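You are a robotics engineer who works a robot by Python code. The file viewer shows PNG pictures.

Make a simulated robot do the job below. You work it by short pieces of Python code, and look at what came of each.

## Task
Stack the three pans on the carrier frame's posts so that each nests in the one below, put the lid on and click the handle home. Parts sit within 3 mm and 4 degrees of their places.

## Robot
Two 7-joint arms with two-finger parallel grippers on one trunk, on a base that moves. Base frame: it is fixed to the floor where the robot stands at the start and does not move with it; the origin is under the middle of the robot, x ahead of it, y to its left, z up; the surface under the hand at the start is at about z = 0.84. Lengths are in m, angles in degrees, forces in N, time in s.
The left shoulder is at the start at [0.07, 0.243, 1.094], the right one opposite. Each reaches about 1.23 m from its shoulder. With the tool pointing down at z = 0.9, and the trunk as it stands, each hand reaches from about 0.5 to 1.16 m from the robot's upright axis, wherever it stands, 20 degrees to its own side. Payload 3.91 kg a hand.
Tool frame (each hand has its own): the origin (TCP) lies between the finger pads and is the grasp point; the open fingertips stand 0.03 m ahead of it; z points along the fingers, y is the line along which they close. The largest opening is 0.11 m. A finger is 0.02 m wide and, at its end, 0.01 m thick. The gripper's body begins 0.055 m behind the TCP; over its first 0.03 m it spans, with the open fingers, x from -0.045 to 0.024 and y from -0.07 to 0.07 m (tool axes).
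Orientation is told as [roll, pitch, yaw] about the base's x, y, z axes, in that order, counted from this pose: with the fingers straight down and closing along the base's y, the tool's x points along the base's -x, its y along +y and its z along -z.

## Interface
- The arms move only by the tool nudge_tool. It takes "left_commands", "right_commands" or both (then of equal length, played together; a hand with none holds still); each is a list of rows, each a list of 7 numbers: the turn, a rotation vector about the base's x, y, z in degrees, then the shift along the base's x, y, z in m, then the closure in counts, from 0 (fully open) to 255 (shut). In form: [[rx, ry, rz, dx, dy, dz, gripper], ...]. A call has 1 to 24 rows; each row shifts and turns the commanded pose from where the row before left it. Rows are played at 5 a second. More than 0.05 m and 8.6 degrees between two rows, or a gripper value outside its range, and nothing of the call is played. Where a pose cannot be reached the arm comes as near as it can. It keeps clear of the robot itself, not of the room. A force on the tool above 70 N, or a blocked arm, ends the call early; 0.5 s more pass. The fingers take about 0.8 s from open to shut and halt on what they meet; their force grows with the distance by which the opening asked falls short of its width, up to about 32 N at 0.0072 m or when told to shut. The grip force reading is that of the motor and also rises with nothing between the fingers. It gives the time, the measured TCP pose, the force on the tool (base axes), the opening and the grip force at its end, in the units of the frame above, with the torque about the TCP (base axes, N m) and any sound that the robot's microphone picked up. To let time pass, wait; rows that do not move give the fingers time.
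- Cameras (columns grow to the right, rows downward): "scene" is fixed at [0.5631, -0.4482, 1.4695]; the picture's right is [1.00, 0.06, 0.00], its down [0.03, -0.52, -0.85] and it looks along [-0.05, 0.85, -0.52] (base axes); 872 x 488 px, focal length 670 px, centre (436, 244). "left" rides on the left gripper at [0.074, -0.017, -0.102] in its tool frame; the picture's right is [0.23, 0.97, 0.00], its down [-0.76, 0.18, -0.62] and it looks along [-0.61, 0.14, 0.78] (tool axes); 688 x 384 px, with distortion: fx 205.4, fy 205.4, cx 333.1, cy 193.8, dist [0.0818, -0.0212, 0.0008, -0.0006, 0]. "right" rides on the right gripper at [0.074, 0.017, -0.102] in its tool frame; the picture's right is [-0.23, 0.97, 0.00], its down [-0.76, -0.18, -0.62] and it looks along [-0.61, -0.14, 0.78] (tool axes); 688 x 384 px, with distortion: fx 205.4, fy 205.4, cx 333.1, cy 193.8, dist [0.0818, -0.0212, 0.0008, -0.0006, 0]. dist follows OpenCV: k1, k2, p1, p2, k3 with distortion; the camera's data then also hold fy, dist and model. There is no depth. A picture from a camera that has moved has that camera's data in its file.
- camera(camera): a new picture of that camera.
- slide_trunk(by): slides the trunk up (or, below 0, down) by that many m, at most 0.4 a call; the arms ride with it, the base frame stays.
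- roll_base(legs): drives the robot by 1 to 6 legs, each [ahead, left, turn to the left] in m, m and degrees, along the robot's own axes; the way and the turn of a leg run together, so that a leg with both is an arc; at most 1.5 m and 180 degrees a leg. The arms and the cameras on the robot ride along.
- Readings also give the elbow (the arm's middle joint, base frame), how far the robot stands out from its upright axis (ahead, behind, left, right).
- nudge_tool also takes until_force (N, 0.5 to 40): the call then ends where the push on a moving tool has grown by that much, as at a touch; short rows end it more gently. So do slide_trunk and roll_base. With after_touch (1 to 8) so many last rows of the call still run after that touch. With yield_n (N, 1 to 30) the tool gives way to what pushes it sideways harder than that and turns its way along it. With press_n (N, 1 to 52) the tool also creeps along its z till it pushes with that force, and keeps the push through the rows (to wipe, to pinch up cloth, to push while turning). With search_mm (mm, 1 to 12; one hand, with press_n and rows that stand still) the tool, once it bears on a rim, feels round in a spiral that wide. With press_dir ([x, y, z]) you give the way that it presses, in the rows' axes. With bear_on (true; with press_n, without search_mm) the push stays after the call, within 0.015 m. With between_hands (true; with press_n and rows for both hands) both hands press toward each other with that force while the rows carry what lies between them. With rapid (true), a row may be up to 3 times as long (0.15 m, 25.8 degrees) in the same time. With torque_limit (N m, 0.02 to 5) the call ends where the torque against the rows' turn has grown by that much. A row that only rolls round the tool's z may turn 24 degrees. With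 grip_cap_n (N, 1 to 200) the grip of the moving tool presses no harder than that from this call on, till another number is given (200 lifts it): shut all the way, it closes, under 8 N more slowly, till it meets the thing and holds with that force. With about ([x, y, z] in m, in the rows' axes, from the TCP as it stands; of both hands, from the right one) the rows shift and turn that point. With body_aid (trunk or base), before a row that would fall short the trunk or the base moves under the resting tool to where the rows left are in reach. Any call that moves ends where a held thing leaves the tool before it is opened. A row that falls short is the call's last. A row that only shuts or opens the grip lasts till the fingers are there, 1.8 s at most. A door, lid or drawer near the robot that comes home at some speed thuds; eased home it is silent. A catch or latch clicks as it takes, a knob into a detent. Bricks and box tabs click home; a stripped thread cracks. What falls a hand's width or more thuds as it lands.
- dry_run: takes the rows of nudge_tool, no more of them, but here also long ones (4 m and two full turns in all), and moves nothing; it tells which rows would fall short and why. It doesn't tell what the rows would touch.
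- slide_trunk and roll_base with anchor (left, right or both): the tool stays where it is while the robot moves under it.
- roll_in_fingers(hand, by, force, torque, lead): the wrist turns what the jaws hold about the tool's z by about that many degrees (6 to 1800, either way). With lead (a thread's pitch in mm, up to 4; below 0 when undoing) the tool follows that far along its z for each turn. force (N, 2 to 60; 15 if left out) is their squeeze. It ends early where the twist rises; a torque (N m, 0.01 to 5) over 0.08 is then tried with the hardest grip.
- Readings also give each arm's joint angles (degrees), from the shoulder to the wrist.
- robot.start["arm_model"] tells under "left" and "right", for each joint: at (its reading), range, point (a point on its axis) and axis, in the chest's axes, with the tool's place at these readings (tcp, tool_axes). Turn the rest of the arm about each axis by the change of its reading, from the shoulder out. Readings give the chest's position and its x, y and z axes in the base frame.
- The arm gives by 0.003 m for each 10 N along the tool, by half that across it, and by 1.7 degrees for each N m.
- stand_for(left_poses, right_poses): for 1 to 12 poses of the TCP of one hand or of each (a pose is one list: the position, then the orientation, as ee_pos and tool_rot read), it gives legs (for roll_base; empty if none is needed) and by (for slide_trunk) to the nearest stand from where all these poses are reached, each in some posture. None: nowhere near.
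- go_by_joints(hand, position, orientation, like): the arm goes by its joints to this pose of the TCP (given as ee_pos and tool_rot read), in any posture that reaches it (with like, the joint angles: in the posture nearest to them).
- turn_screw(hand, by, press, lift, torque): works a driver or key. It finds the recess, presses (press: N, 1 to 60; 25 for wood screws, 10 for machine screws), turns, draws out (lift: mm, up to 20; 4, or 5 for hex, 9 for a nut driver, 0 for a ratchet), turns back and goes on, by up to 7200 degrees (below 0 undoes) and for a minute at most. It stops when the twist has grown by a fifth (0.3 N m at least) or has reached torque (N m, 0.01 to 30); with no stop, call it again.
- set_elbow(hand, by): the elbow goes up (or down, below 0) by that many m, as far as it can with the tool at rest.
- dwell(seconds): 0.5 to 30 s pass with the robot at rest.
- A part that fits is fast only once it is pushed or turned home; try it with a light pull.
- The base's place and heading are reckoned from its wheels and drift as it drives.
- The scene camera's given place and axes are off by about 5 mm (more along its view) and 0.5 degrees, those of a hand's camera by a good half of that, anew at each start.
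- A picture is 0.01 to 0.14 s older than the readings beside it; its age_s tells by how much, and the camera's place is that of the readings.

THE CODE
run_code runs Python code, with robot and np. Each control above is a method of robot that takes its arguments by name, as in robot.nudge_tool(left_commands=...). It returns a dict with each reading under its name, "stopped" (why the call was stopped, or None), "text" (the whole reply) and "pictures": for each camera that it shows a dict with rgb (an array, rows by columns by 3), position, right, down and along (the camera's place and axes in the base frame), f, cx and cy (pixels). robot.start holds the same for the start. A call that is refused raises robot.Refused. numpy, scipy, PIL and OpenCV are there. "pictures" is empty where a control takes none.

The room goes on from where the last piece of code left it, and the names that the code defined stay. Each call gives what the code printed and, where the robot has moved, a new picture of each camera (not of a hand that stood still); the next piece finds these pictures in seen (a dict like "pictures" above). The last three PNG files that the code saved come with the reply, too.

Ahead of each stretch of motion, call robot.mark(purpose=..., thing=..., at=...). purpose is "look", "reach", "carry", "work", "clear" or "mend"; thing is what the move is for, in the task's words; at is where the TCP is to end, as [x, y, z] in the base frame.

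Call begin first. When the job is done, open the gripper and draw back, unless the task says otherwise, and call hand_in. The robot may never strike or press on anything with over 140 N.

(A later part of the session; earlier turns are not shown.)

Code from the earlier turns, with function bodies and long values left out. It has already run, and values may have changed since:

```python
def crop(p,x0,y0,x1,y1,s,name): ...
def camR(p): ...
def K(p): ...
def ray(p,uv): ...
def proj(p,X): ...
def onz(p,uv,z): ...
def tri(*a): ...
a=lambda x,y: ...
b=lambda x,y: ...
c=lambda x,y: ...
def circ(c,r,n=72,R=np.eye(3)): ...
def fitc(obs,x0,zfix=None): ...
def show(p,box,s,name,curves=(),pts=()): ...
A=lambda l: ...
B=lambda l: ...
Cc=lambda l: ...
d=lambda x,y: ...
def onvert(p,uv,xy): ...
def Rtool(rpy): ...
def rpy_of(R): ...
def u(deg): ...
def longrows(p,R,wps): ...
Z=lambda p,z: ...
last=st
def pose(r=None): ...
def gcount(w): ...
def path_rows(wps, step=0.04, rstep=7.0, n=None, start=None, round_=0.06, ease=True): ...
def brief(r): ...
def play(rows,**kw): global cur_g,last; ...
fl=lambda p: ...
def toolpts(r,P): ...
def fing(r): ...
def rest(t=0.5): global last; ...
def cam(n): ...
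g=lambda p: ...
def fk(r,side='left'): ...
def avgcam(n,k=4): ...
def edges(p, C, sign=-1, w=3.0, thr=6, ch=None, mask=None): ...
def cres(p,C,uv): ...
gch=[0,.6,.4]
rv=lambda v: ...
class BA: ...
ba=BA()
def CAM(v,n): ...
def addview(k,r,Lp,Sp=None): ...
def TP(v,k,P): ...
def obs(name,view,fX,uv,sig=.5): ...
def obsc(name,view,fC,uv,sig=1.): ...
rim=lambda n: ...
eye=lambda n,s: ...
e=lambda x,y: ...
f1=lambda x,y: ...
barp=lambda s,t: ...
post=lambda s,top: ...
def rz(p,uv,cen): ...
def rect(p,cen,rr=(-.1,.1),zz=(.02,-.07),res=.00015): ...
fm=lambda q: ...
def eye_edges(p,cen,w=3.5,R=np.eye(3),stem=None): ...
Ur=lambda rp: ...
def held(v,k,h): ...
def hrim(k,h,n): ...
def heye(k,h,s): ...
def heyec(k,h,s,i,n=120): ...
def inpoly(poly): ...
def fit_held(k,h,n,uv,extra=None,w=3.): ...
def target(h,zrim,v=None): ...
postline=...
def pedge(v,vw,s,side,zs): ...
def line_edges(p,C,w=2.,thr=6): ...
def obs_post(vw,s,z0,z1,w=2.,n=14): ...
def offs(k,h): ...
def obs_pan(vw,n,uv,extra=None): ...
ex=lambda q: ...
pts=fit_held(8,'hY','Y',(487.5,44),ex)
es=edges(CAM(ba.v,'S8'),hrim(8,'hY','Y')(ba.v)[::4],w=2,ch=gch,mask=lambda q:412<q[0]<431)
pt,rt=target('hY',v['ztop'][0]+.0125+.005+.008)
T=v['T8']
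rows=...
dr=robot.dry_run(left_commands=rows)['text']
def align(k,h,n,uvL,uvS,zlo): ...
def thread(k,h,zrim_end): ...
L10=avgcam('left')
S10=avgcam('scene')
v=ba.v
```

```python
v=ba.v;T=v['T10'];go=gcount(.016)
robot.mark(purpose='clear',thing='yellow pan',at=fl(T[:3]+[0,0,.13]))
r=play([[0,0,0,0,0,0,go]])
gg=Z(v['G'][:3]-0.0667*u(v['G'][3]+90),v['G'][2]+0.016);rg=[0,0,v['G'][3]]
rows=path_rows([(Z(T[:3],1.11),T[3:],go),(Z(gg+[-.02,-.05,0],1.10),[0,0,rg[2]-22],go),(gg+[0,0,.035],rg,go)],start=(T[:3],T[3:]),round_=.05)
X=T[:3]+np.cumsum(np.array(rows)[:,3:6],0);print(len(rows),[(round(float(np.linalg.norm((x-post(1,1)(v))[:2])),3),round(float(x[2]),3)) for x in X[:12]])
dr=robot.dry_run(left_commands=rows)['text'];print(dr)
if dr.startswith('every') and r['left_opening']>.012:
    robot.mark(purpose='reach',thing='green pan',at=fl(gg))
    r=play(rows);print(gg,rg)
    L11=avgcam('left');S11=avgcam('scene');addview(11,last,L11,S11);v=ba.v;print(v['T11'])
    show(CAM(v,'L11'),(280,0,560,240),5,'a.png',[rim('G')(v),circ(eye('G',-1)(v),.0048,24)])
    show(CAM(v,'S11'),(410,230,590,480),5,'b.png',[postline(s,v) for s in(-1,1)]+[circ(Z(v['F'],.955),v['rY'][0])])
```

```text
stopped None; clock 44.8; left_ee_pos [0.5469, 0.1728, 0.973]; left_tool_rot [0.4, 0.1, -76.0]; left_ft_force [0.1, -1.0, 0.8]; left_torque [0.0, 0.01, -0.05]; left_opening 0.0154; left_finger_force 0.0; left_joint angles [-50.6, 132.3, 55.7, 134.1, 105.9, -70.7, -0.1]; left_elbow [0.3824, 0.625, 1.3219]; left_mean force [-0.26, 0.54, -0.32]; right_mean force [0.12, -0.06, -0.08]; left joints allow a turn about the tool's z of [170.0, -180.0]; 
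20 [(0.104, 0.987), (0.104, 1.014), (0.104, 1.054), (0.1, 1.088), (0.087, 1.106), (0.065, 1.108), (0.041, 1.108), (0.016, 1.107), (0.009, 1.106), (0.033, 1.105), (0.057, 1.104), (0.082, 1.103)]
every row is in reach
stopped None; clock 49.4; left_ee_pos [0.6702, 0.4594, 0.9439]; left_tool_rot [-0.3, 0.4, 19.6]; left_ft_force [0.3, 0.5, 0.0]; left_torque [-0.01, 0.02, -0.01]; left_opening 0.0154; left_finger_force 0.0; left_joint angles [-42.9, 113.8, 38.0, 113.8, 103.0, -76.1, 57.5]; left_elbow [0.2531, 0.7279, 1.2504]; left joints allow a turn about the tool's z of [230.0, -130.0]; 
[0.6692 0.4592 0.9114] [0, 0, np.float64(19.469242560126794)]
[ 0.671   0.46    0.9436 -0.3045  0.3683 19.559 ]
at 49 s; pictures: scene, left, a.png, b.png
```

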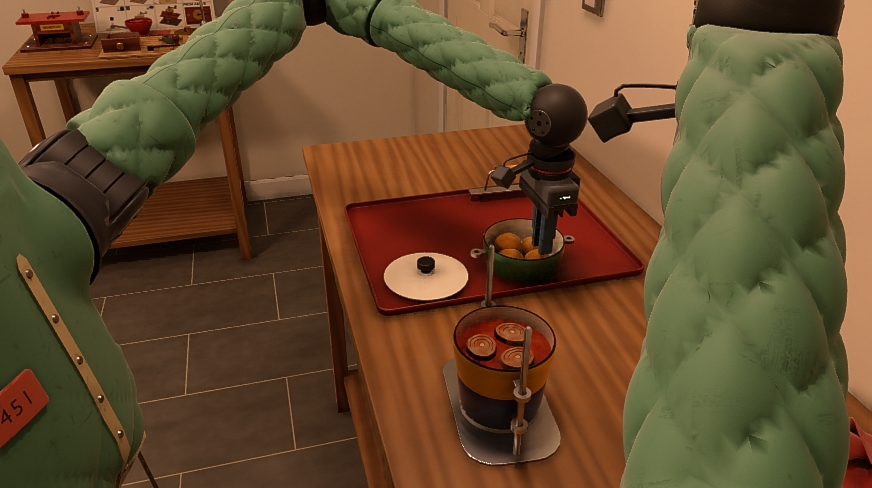

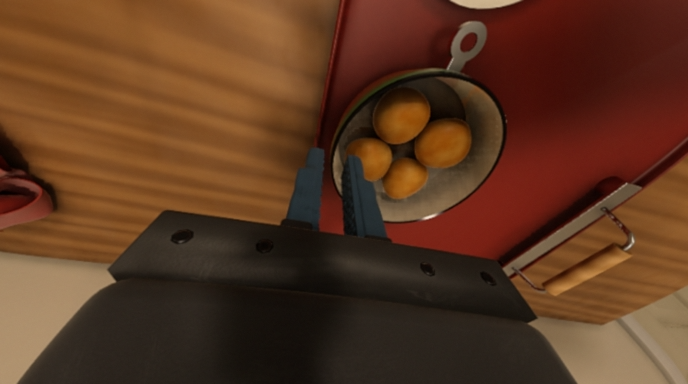

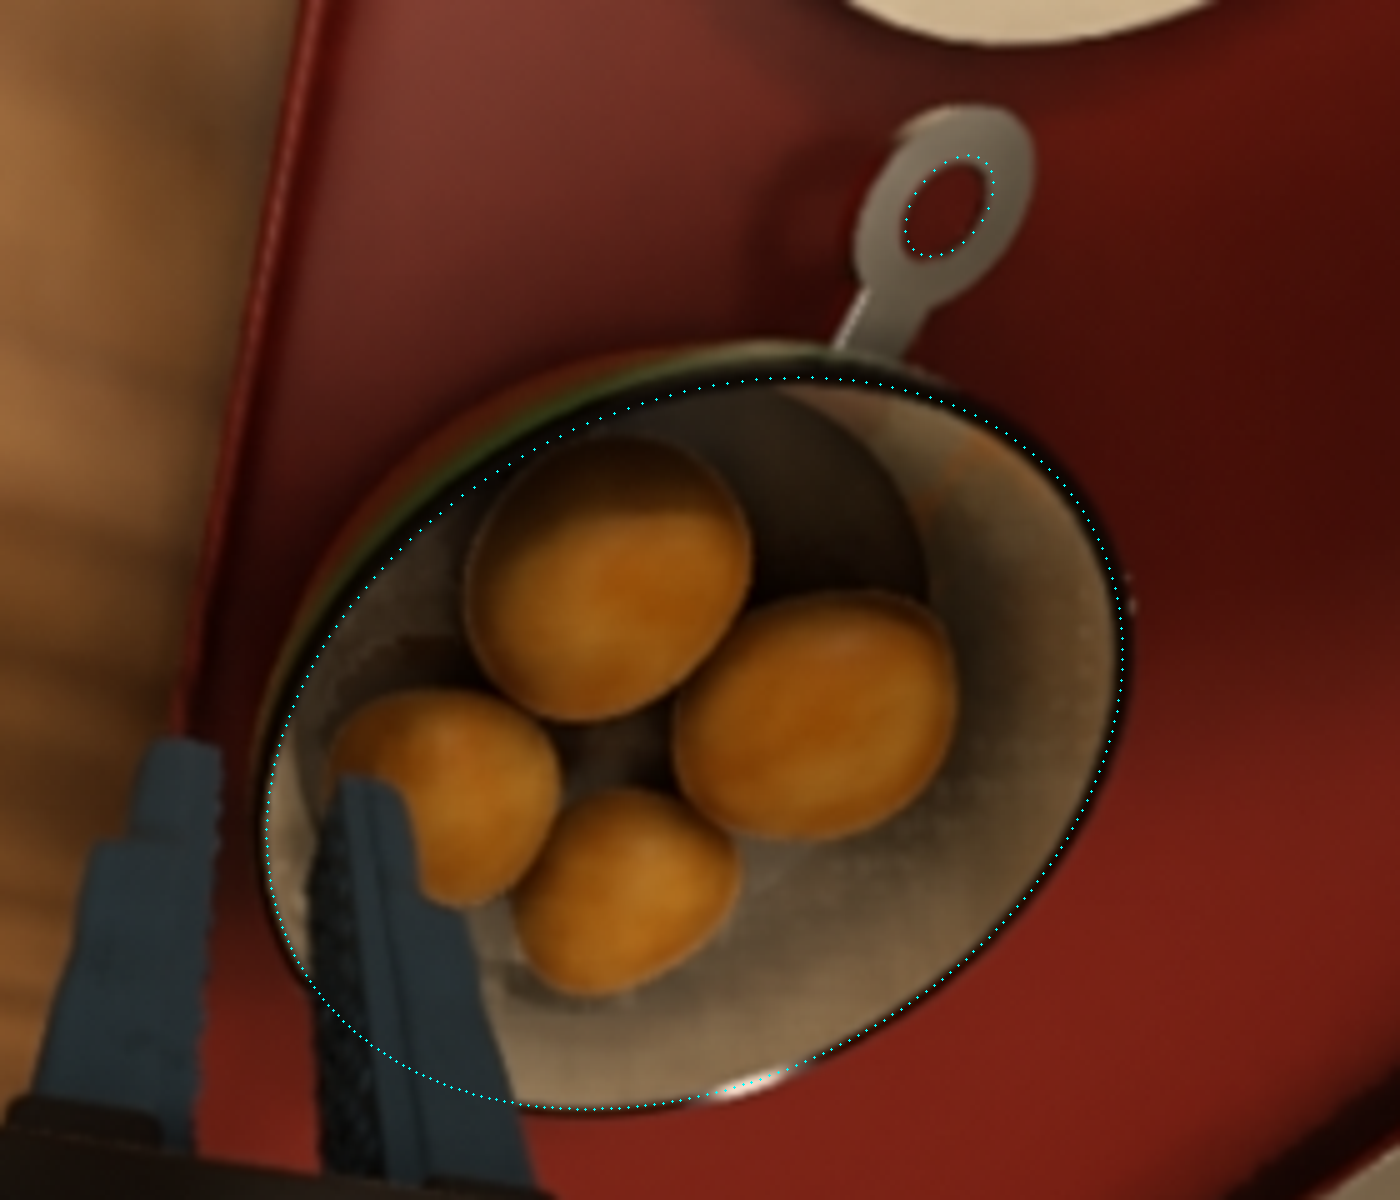

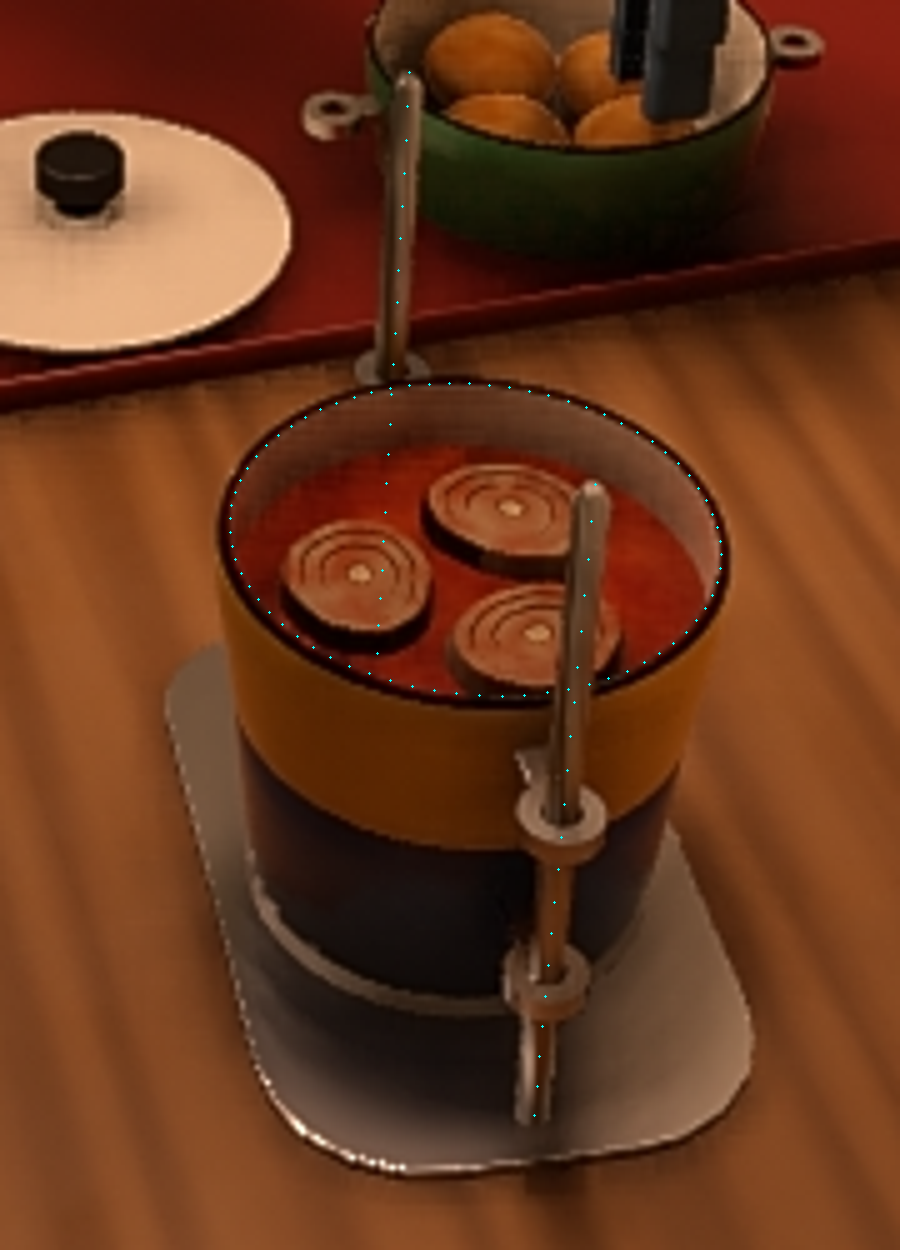

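```python
pts=obs_pan('L11','G',(468.5,41.5),lambda q:q[0]<390)
del ba.t['Fnow']
ba.solve(verbose=['F','ztop','T11','G'])
v=ba.v;T=v['T11']
gg=Z(v['G'][:3]-0.0667*u(v['G'][3]+90),v['G'][2]+0.017);rg=[0,0,v['G'][3]]
r=play(path_rows([(gg+[0,0,.018],rg,go),(gg,rg,go)],step=.01,start=(T[:3],T[3:]),round_=.005));print(gg)
if not r['stopped'] and r['left_ft_force'][2]<5:
    r=play([[0,0,0,0,0,0,255]])
    if r['left_finger_force']>10 and r['left_opening']>.0015:
        p,rp=pose()
        robot.mark(purpose='carry',thing='green pan',at=fl(Z(v['F'][:3]-0.0667*u(13.2),1.02)))
        r=play(path_rows([(p+[0.0,0,.06],rp,255)],step=.015))
L12=avgcam('left');S12=avgcam('scene');addview(12,last,L12,S12)
show(S12,(460,140,600,280),8,'a.png')
```

```text
G [ 0.6471  0.5222  0.8955 19.3754] +- [0.0006 0.0005 0.0008 0.1687]
F [  0.6043   0.1889   0.8446 103.2328] +- [0.0006 0.0006 0.0013 0.1258]
ztop [1.0344] +- [0.0009]
T11 [ 0.6704  0.4603  0.9436 -0.2803  0.3693 19.5715] +- [0.0005 0.0006 0.0006 0.0988 0.0968 0.0943]
{'eyeG-1@L0': 1.5}
stopped None; clock 50.9; left_ee_pos [0.669, 0.4585, 0.9137]; left_tool_rot [0.0, -0.2, 19.6]; left_ft_force [0.2, -0.1, 0.6]; left_torque [-0.02, 0.0, 0.0]; left_opening 0.0154; left_finger_force 0.1; left_joint angles [-44.6, 114.0, 36.6, 114.6, 100.7, -73.2, 58.6]; left_elbow [0.2609, 0.7269, 1.245]; left joints allow a turn about the tool's z of [230.0, -130.0]; 
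[0.6692 0.4593 0.9125]
stopped None; clock 51.5; left_ee_pos [0.6699, 0.4583, 0.914]; left_tool_rot [0.1, -0.2, 19.5]; left_ft_force [0.3, 0.1, -0.2]; left_torque [0.0, 0.0, -0.1]; left_opening 0.0035; left_finger_force 32.5; left_joint angles [-44.6, 114.0, 36.6, 114.5, 100.7, -73.3, 58.4]; left_elbow [0.2606, 0.7301, 1.2428]; left_mean force [0.01, -0.03, -0.12]; right_mean force [0.19, 0.14, 0.27]; left joints allow a turn about the tool's z of [230.0, -130.0]; 
stopped None; clock 53.1; left_ee_pos [0.6703, 0.4576, 0.9729]; left_tool_rot [0.2, -0.4, 19.6]; left_ft_force [0.0, 0.4, -3.4]; left_torque [-0.22, -0.11, -0.02]; left_opening 0.0036; left_finger_force 31.6; left_joint angles [-40.6, 113.7, 38.8, 114.2, 103.8, -78.6, 57.8]; left_elbow [0.2465, 0.7283, 1.2583]; left joints allow a turn about the tool's z of [230.0, -130.0];
at 53 s; pictures: scene, left, a.png
```

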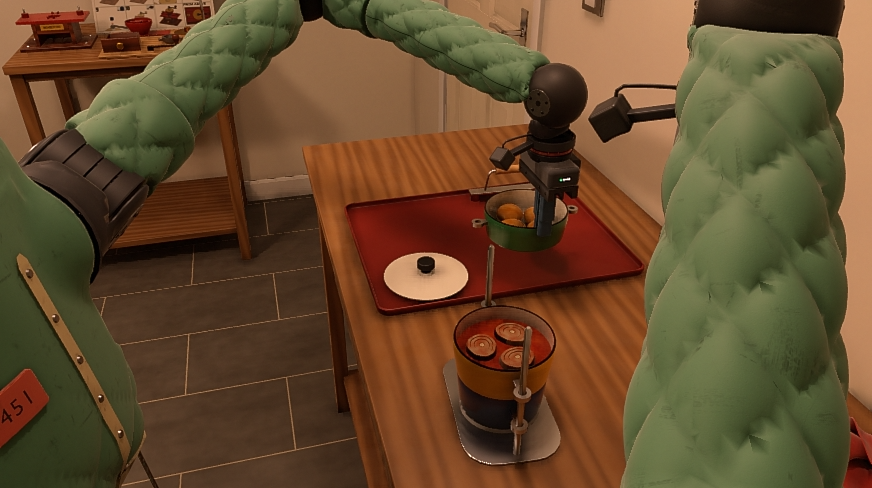

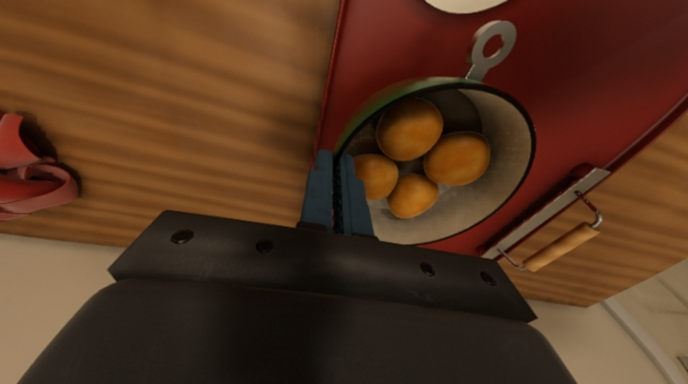

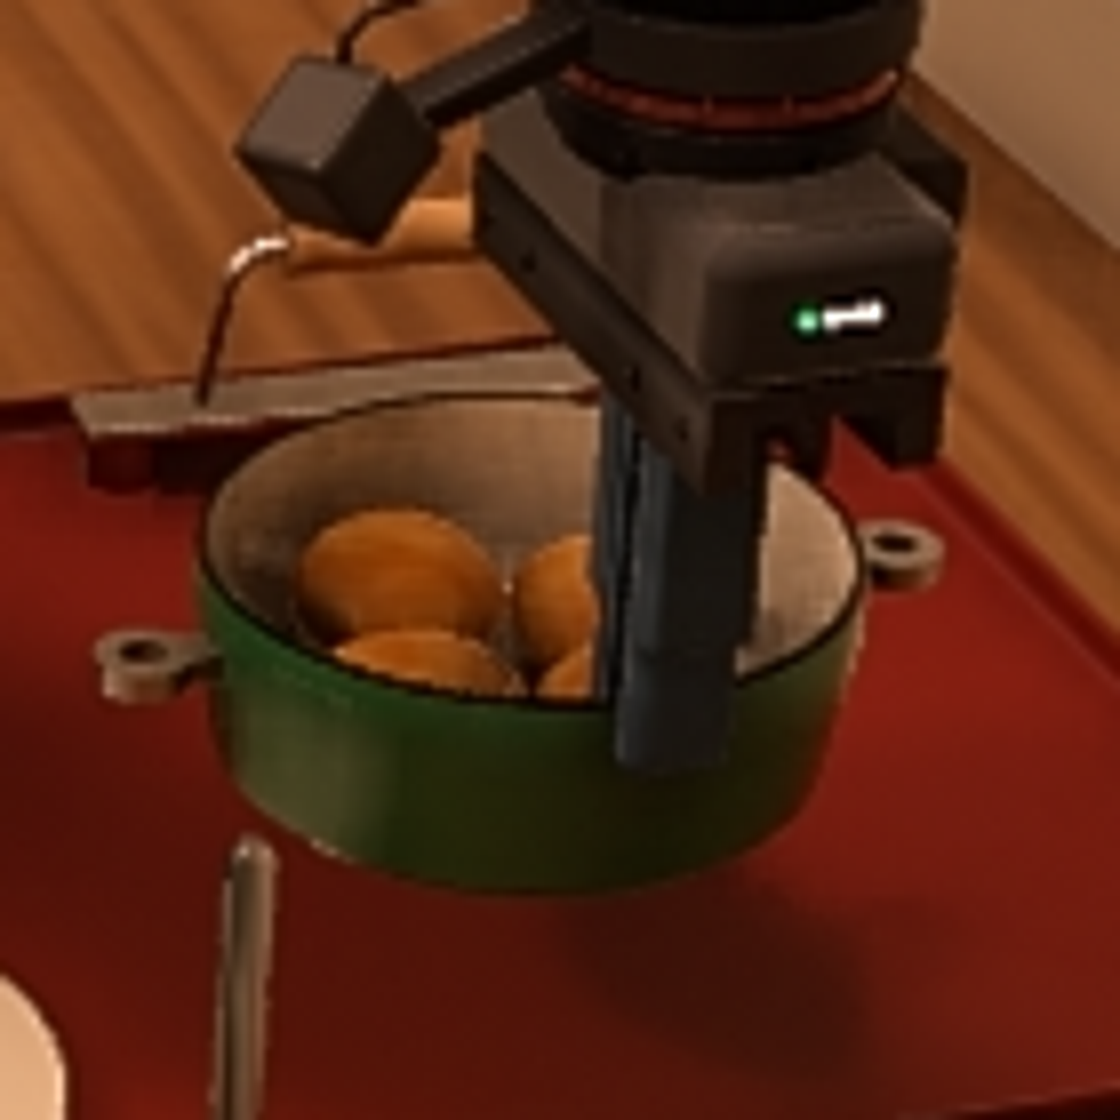

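```python
ba.add('hG',[0,.0667,-.018,0,0,0],[.005]*3+[5]*3)
ex=lambda q:q[1]<160 and q[0]<460
pts=fit_held(12,'hG','G',(493,45.5),ex,w=5)
obs('he-','S12',heye(12,'hG',-1),(460+144/8-.5,140+652/8-.5),.4);obs('he+','S12',heye(12,'hG',1),(460+897/8-.5,140+543/8-.5),.4)
ba.solve(['hG','T12'],verbose=False)
pts=fit_held(12,'hG','G',(493,45.5),ex)
es=edges(CAM(ba.v,'S12'),hrim(12,'hG','G')(ba.v)[::4],w=2,ch=gch,mask=lambda q:531<q[0]<560);obsc('hrim','S12',hrim(12,'hG','G'),es)
ba.solve(['hG','T12'])
v=ba.v
pt,rt=target('hG',v['ztop'][0]+.0125+.005+.008);print(pt,rt)
T=v['T12']
rows=path_rows([(Z(T[:3]+[-.04,-.05,0],1.135),T[3:]+[0,0,-33],255),(Z(pt,1.14),rt,255),(pt,rt,255)],step=.031,start=(T[:3],T[3:]),round_=.06)
def clearance(rows,T,P):
    p=T[:3].copy();U=Ur(T[3:]);out=[];v=ba.v
    for r_ in rows:
        p=p+r_[3:6];U=rv(r_[:3])@U;X=p+P@U.T
        out.append(round(float(min(np.hypot(np.linalg.norm(X[:,:2]-post(s,1)(v)[:2],axis=1),np.maximum(X[:,2]-v['ztop'][0],0)).min() for s in(-1,1))),3))
    return out
Pb=np.vstack([circ(v['hG'][:3]-[0,0,.052],q) for q in np.linspace(0,.068,12)])
cl=clearance(rows,T,Pb);print(len(rows),cl);dr=robot.dry_run(left_commands=rows)['text'];print(dr)
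if dr.startswith('every') and np.abs(v['hG'][3:]).max()<4 and min(cl)>.013:
    r=play(rows)
    r=rest();L13=avgcam('left');S13=avgcam('scene');addview(13,last,L13,S13);v=ba.v;print(v['T13'],fk(r))
    cs=[heyec(13,'hG',s,0,24)(v) for s in(-1,1)]+[postline(s,v) for s in(-1,1)]
    show(CAM(v,'L13'),(300,0,560,240),5,'a.png',cs);show(CAM(v,'S13'),(440,200,600,370),7,'b.png',cs)
```

```text
hG [-0.0003  0.0656 -0.0187 -0.8104  0.2417  0.7447] +- [0.0001 0.0004 0.0005 0.336  0.1937 0.1735]
T12 [ 0.6685  0.4574  0.9736  0.1422 -0.405  19.5658] +- [0.0004 0.0008 0.0005 0.0979 0.0967 0.0987]
{}
[0.54   0.1744 1.0777] [  0.8134  -0.2312 -77.5153]
19 [0.187, 0.182, 0.175, 0.167, 0.158, 0.145, 0.13, 0.11, 0.085, 0.06, 0.04, 0.033, 0.034, 0.034, 0.035, 0.028, 0.015, 0.015, 0.015]
every row is in reach
stopped None; clock 57.3; left_ee_pos [0.54, 0.1763, 1.0782]; left_tool_rot [0.3, 0.1, -77.8]; left_ft_force [0.5, -0.4, -4.2]; left_torque [-0.04, 0.2, 0.02]; left_opening 0.0036; left_finger_force 32.2; left_joint angles [-42.5, 131.1, 60.2, 131.5, 117.0, -77.7, -6.1]; left_elbow [0.3405, 0.6292, 1.361]; left joints allow a turn about the tool's z of [170.0, -190.0]; 
stopped None; clock 57.8; left_ee_pos [0.5402, 0.1767, 1.0783]; left_tool_rot [0.3, 0.0, -77.8]; left_ft_force [0.3, 0.3, -2.9]; left_torque [-0.06, 0.23, -0.01]; left_opening 0.0036; left_finger_force 31.8; left_joint angles [-42.5, 131.1, 60.2, 131.5, 117.0, -77.7, -6.1]; left_elbow [0.3398, 0.6254, 1.3636]; left_mean force [0.45, 0.39, -3.52]; right_mean force [0.03, -0.25, 0.21]; 
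[  0.5408   0.1756   1.0778   0.3258   0.0326 -77.7677] (array([0.5342, 0.1723, 1.0847]), array([  0.9615,   0.1716, -77.7682]))
at 58 s; pictures: scene, left, a.png, b.png
```

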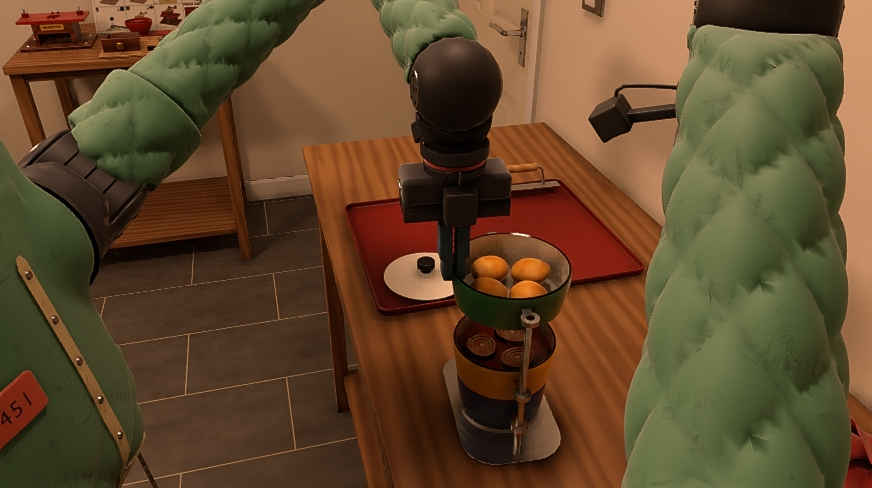

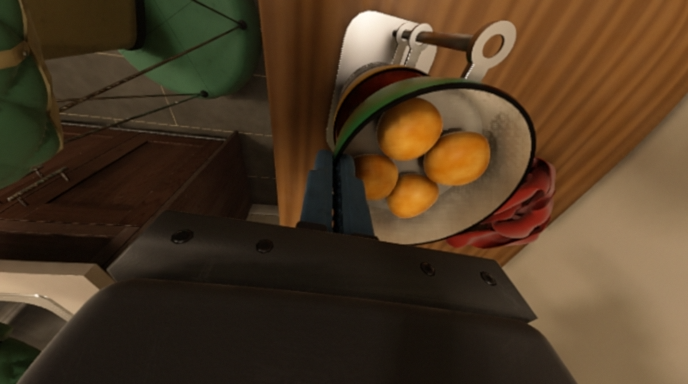

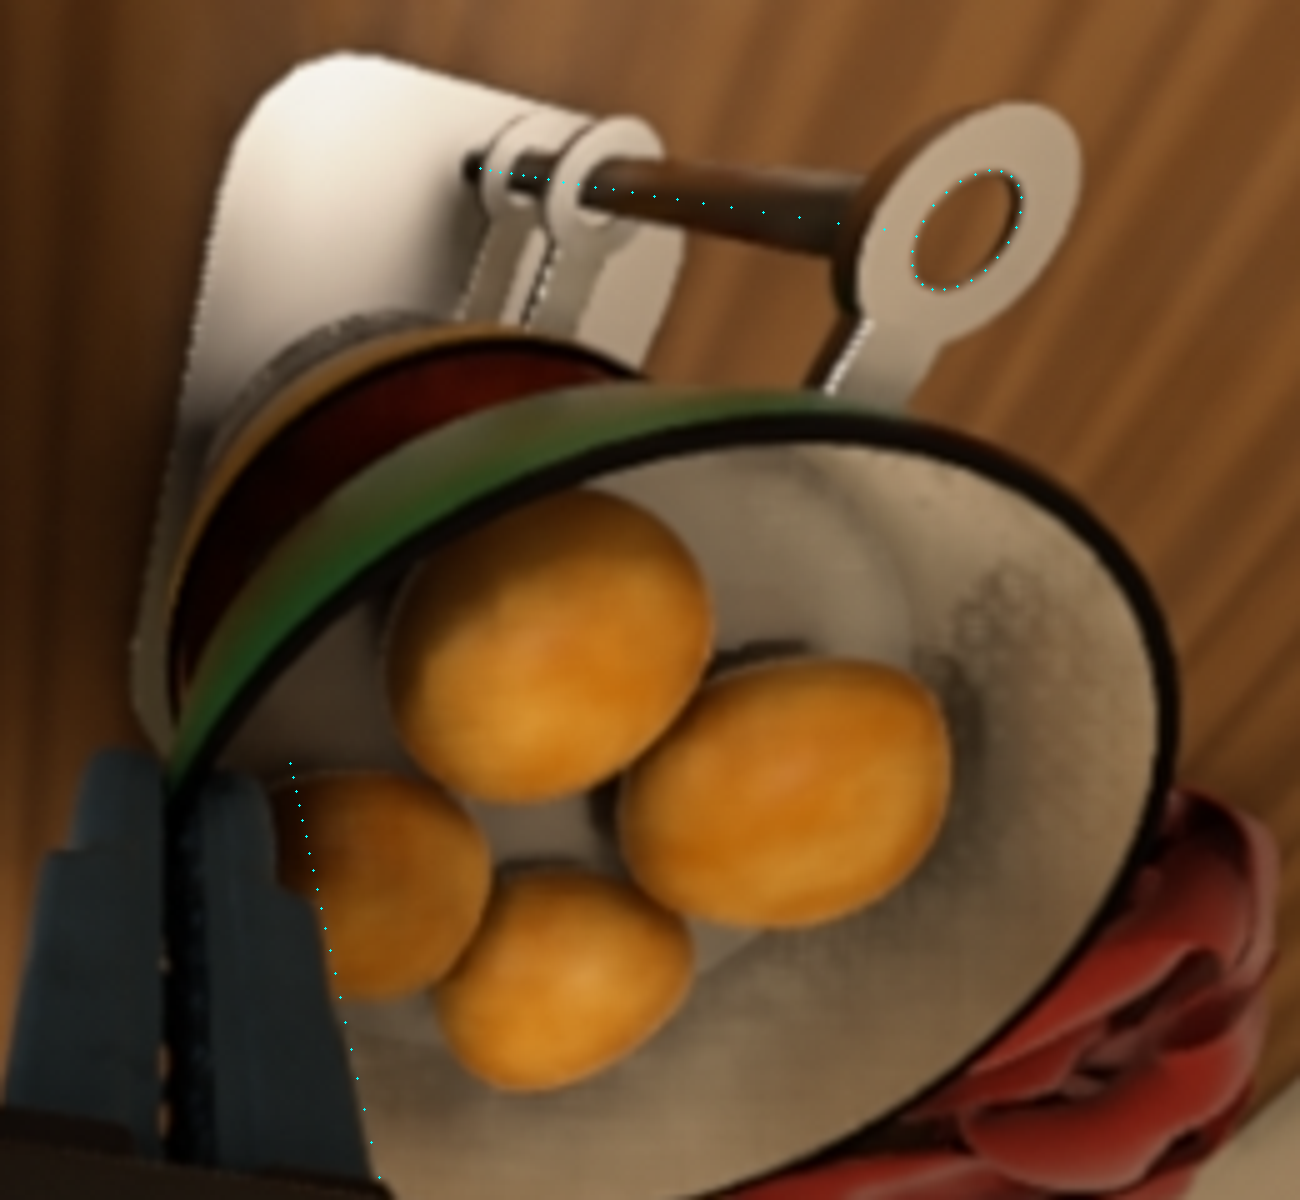

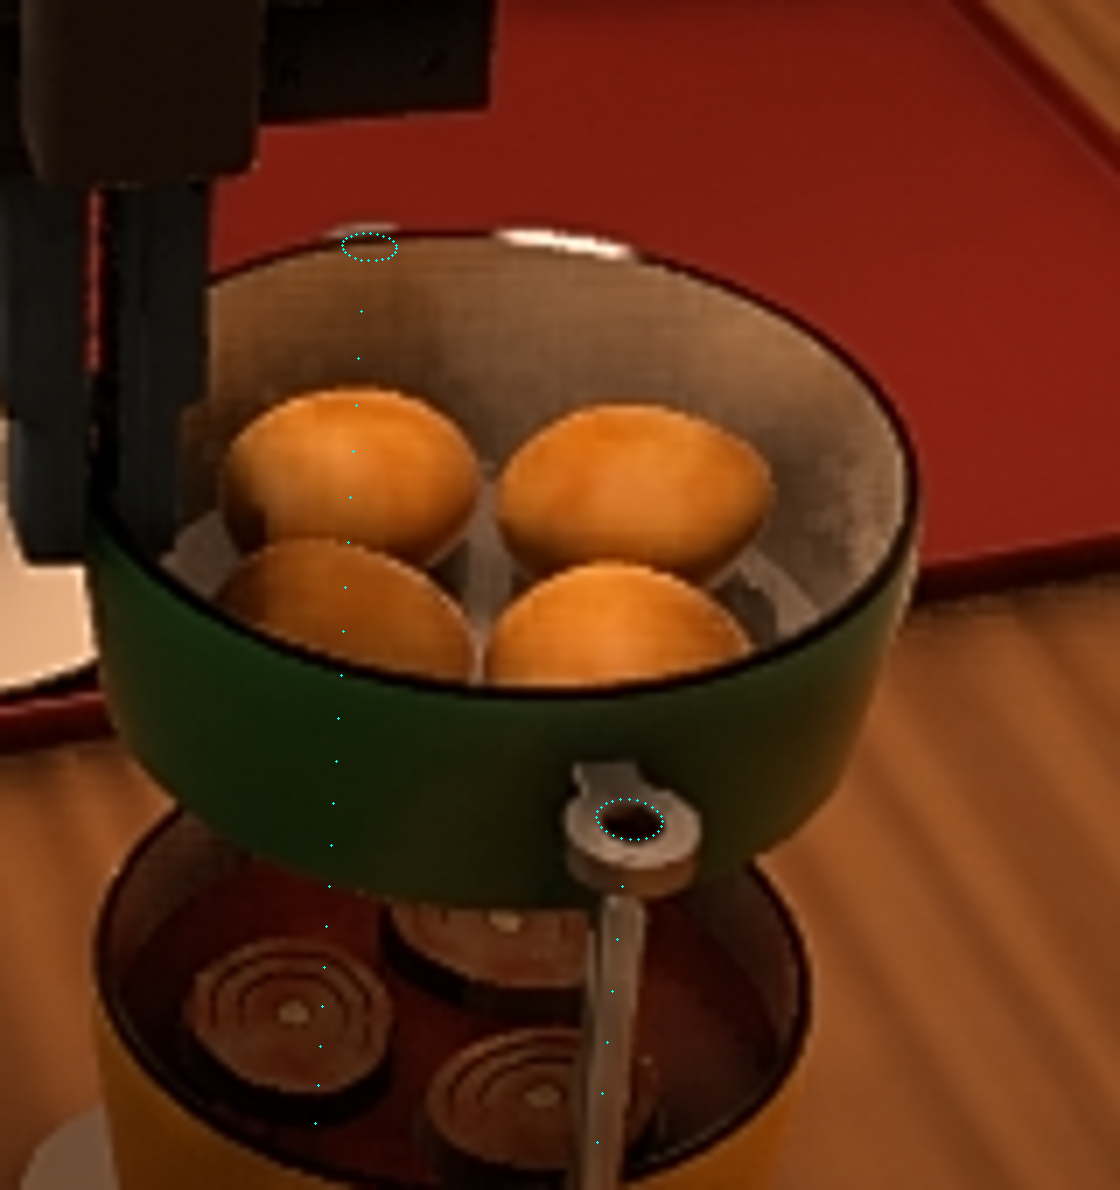

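```python
align(13,'hG','G',(493,45.5),(440+633/7-.5,200+822/7-.5),.965)
v=ba.v;T=v['T13']
p1,r1=target('hG',v['ztop'][0]+.0125+.008);print(p1-T[:3],r1-T[3:])
if np.abs(p1-T[:3])[:2].max()<.003:
    rows=path_rows([(p1,r1,255)],n=2,start=(T[:3],T[3:]),ease=False)+[[0,0,0,0,0,-.004,255]]*11+[[0,0,0,0,0,-.002,255]]*8
    r=play(rows,until_force=5);r=rest()
    L14=avgcam('left');S14=avgcam('scene');addview(14,last,L14,S14);v=ba.v;print(v['T14'],held(v,14,'hG')[0])
    show(CAM(v,'S14'),(410,230,590,480),5,'b.png',[postline(s,v) for s in(-1,1)])
```

```text
F [  0.6051   0.1889   0.8446 103.0736] +- [0.0004 0.0005 0.0001 0.2832]
hG [-0.0003  0.0658 -0.019  -0.7312  0.3336  0.8067] +- [0.     0.0002 0.0002 0.1745 0.1156 0.0951]
T13 [  0.5409   0.1752   1.0775   0.3342   0.0035 -77.7567] +- [0.0003 0.0005 0.0005 0.097  0.0904 0.0935]
{'post1-1@L13': 1.3}
far [ 0.0987  0.6046 12.2322] near [ 0.0369  0.5932 11.269 ] pan rpy [ -0.3969   0.3323 -76.948 ]
[-0.0003 -0.0005 -0.0044] [ 0.4015 -0.3267  0.0194]
stopped stopped in row 20 (left hand): the force on the tool changed by as much as was asked; the commanded pose now lies on the row's line, as far along as the tool got; clock 62.4; left_ee_pos [0.5391, 0.1755, 1.0199]; left_tool_rot [1.1, -0.3, -77.7]; left_ft_force [0.3, 0.7, -0.7]; left_torque [-0.02, 0.23, 0.03]; left_opening 0.0036; left_finger_force 32.2; left_joint angles [-46.2, 131.4, 57.3, 134.1, 110.5, -73.0, -3.2]; left_elbow [0.3585, 0.6276, 1.345]; left joints allow a turn about the tool's z of [170.0, -180.0]; stopped in row 20 (left hand) the force on the tool changed by as much as was asked; the commanded pose now lies on the row's line, as far along as the tool got; 
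stopped None; clock 62.9; left_ee_pos [0.5391, 0.1755, 1.0199]; left_tool_rot [1.1, -0.4, -77.7]; left_ft_force [0.7, 0.2, -1.9]; left_torque [-0.05, 0.21, 0.03]; left_opening 0.0036; left_finger_force 31.8; left_joint angles [-46.2, 131.4, 57.3, 134.1, 110.4, -73.0, -3.1]; left_elbow [0.3585, 0.6276, 1.345]; left_mean force [-0.33, -0.13, -1.31]; right_mean force [0.01, 0.13, 0.16]; 
[  0.5392   0.1748   1.0205   1.1217  -0.4003 -77.7383] [0.6038 0.189  1.0028]
at 63 s; pictures: scene, left, b.png
```

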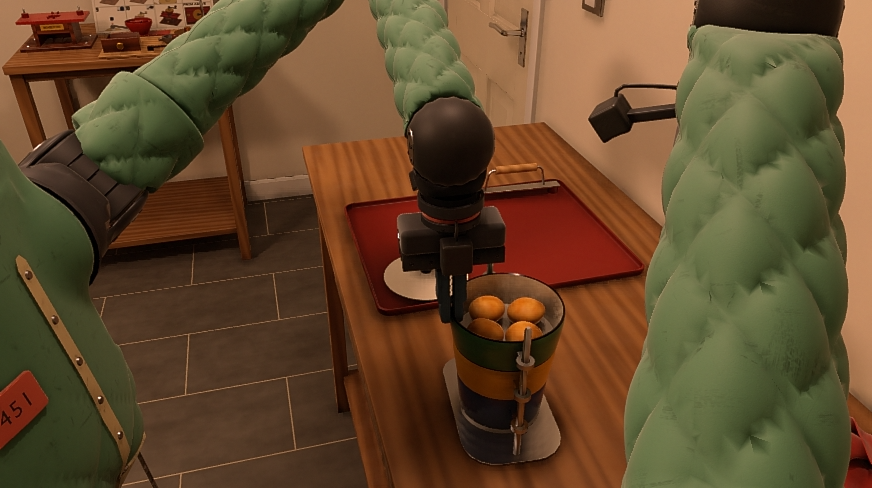

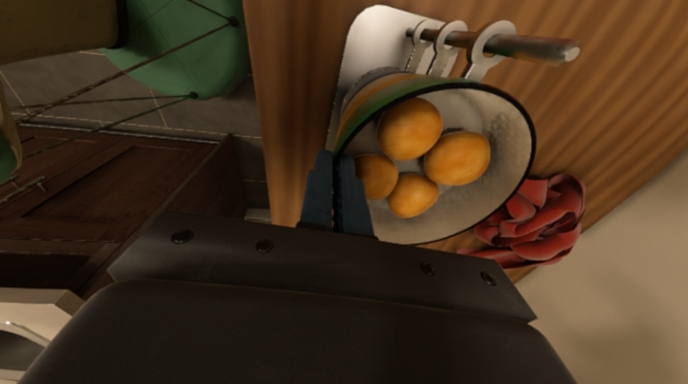

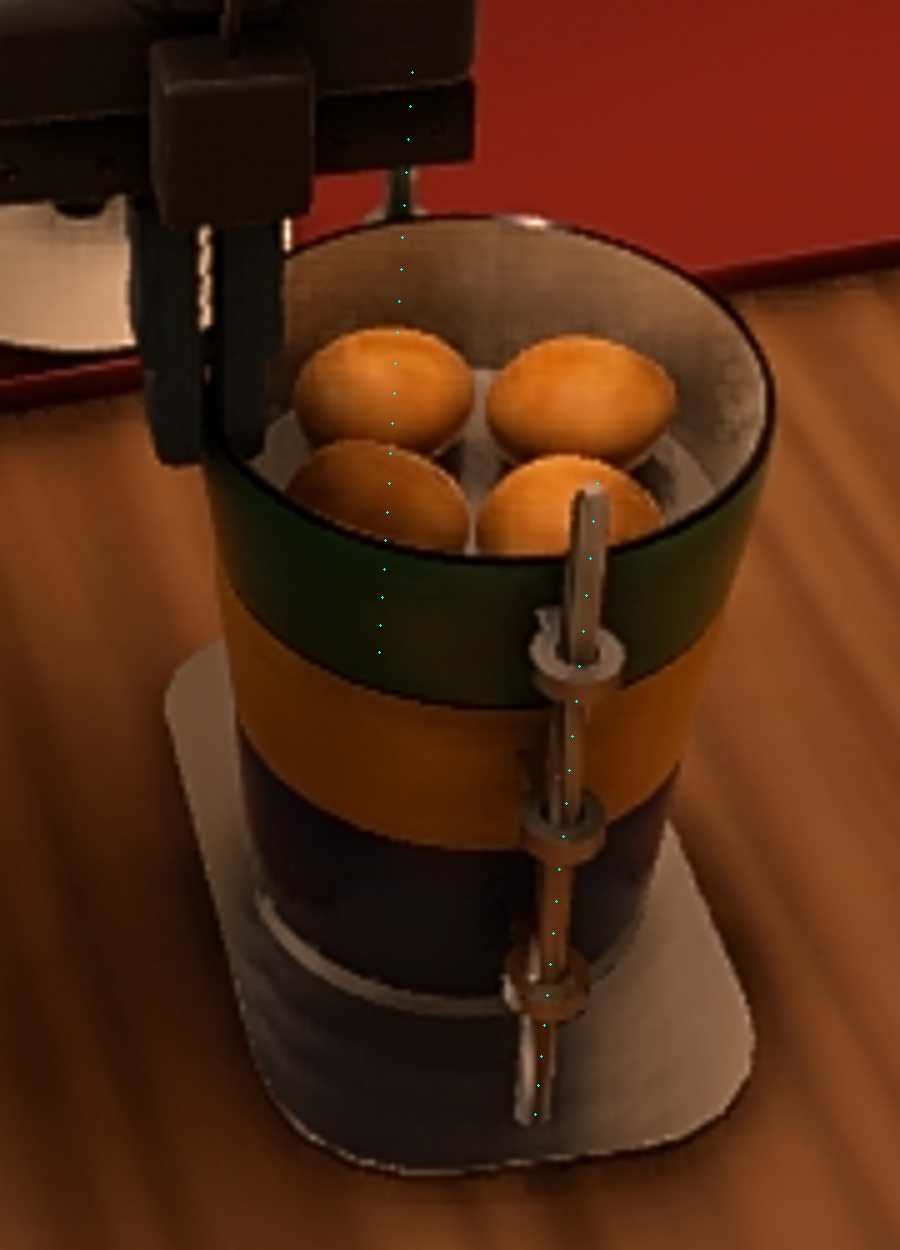

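```python
del ba.t['Fnow'];ba.solve(['F'],verbose=True)
v=ba.v;T=v['T14']
robot.mark(purpose='clear',thing='green pan',at=fl(T[:3]+[0,0,.06]))
r=play([[0,0,0,0,0,0,go]])
gl=Z(v['L'],0.8945);rl=[0,0,-76.8];g2=gcount(.05)
rows=path_rows([(Z(T[:3],1.085),T[3:],go),(Z(gl+[.005,-.03,0],1.02),rl,g2),(gl+[0,0,.035],rl,g2)],start=(T[:3],T[3:]),round_=.05)
print(len(rows),clearance(rows,T,np.array([[x,y,-.03] for x in(-.01,.01) for y in(-.035,.035)])))
dr=robot.dry_run(left_commands=rows+[[0,0,0,0,0,-.035,g2]])['text'];print(dr)
if dr.startswith('every') and r['left_opening']>.012:
    robot.mark(purpose='reach',thing='lid',at=fl(gl))
    r=play(rows);print(gl)
    L15=avgcam('left');S15=avgcam('scene');addview(15,last,L15,S15);v=ba.v;print(v['T15'])
    show(CAM(v,'L15'),(200,20,480,250),5,'a.png',[rim('L')(v),circ(Z(v['L'],.879),.0145,36)])
    show(CAM(v,'S15'),(410,230,590,480),5,'b.png',[postline(s,v) for s in(-1,1)]+[circ(Z(v['F'],1.002),v['rG'][0])])
```

```text
F [  0.6044   0.1888   0.8446 103.2723] +- [0.0001 0.0001 0.0006 0.0657]
{'post-1-1@S13': 1.6, 'post1-1@L13': 1.6}
stopped None; clock 63.4; left_ee_pos [0.5409, 0.1757, 1.0192]; left_tool_rot [1.0, -0.4, -77.6]; left_ft_force [0.5, -0.8, 0.2]; left_torque [0.01, -0.03, 0.03]; left_opening 0.0165; left_finger_force 0.0; left_joint angles [-46.2, 131.3, 57.2, 134.1, 110.5, -73.0, -3.3]; left_elbow [0.3586, 0.6273, 1.3434]; left_mean force [-0.17, -0.1, -0.04]; right_mean force [-0.1, 0.23, 0.39]; left joints allow a turn about the tool's z of [170.0, -180.0]; 
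13 [0.079, 0.078, 0.066, 0.036, 0.027, 0.043, 0.077, 0.114, 0.149, 0.175, 0.191, 0.199, 0.203]
every row is in reach
stopped None; clock 66.4; left_ee_pos [0.4873, 0.4648, 0.9287]; left_tool_rot [0.1, 0.0, -76.8]; left_ft_force [-0.2, 0.5, -0.3]; left_torque [0.01, 0.04, 0.0]; left_opening 0.0495; left_finger_force 0.0; left_joint angles [-38.9, 88.5, 43.5, 135.5, 92.0, -93.8, -32.3]; left_elbow [0.0999, 0.7837, 1.0897]; left joints allow a turn about the tool's z of [140.0, -200.0]; 
[0.4872 0.4648 0.8945]
[  0.4869   0.4649   0.9285   0.0873   0.001  -76.8181]
at 66 s; pictures: scene, left, a.png, b.png
```

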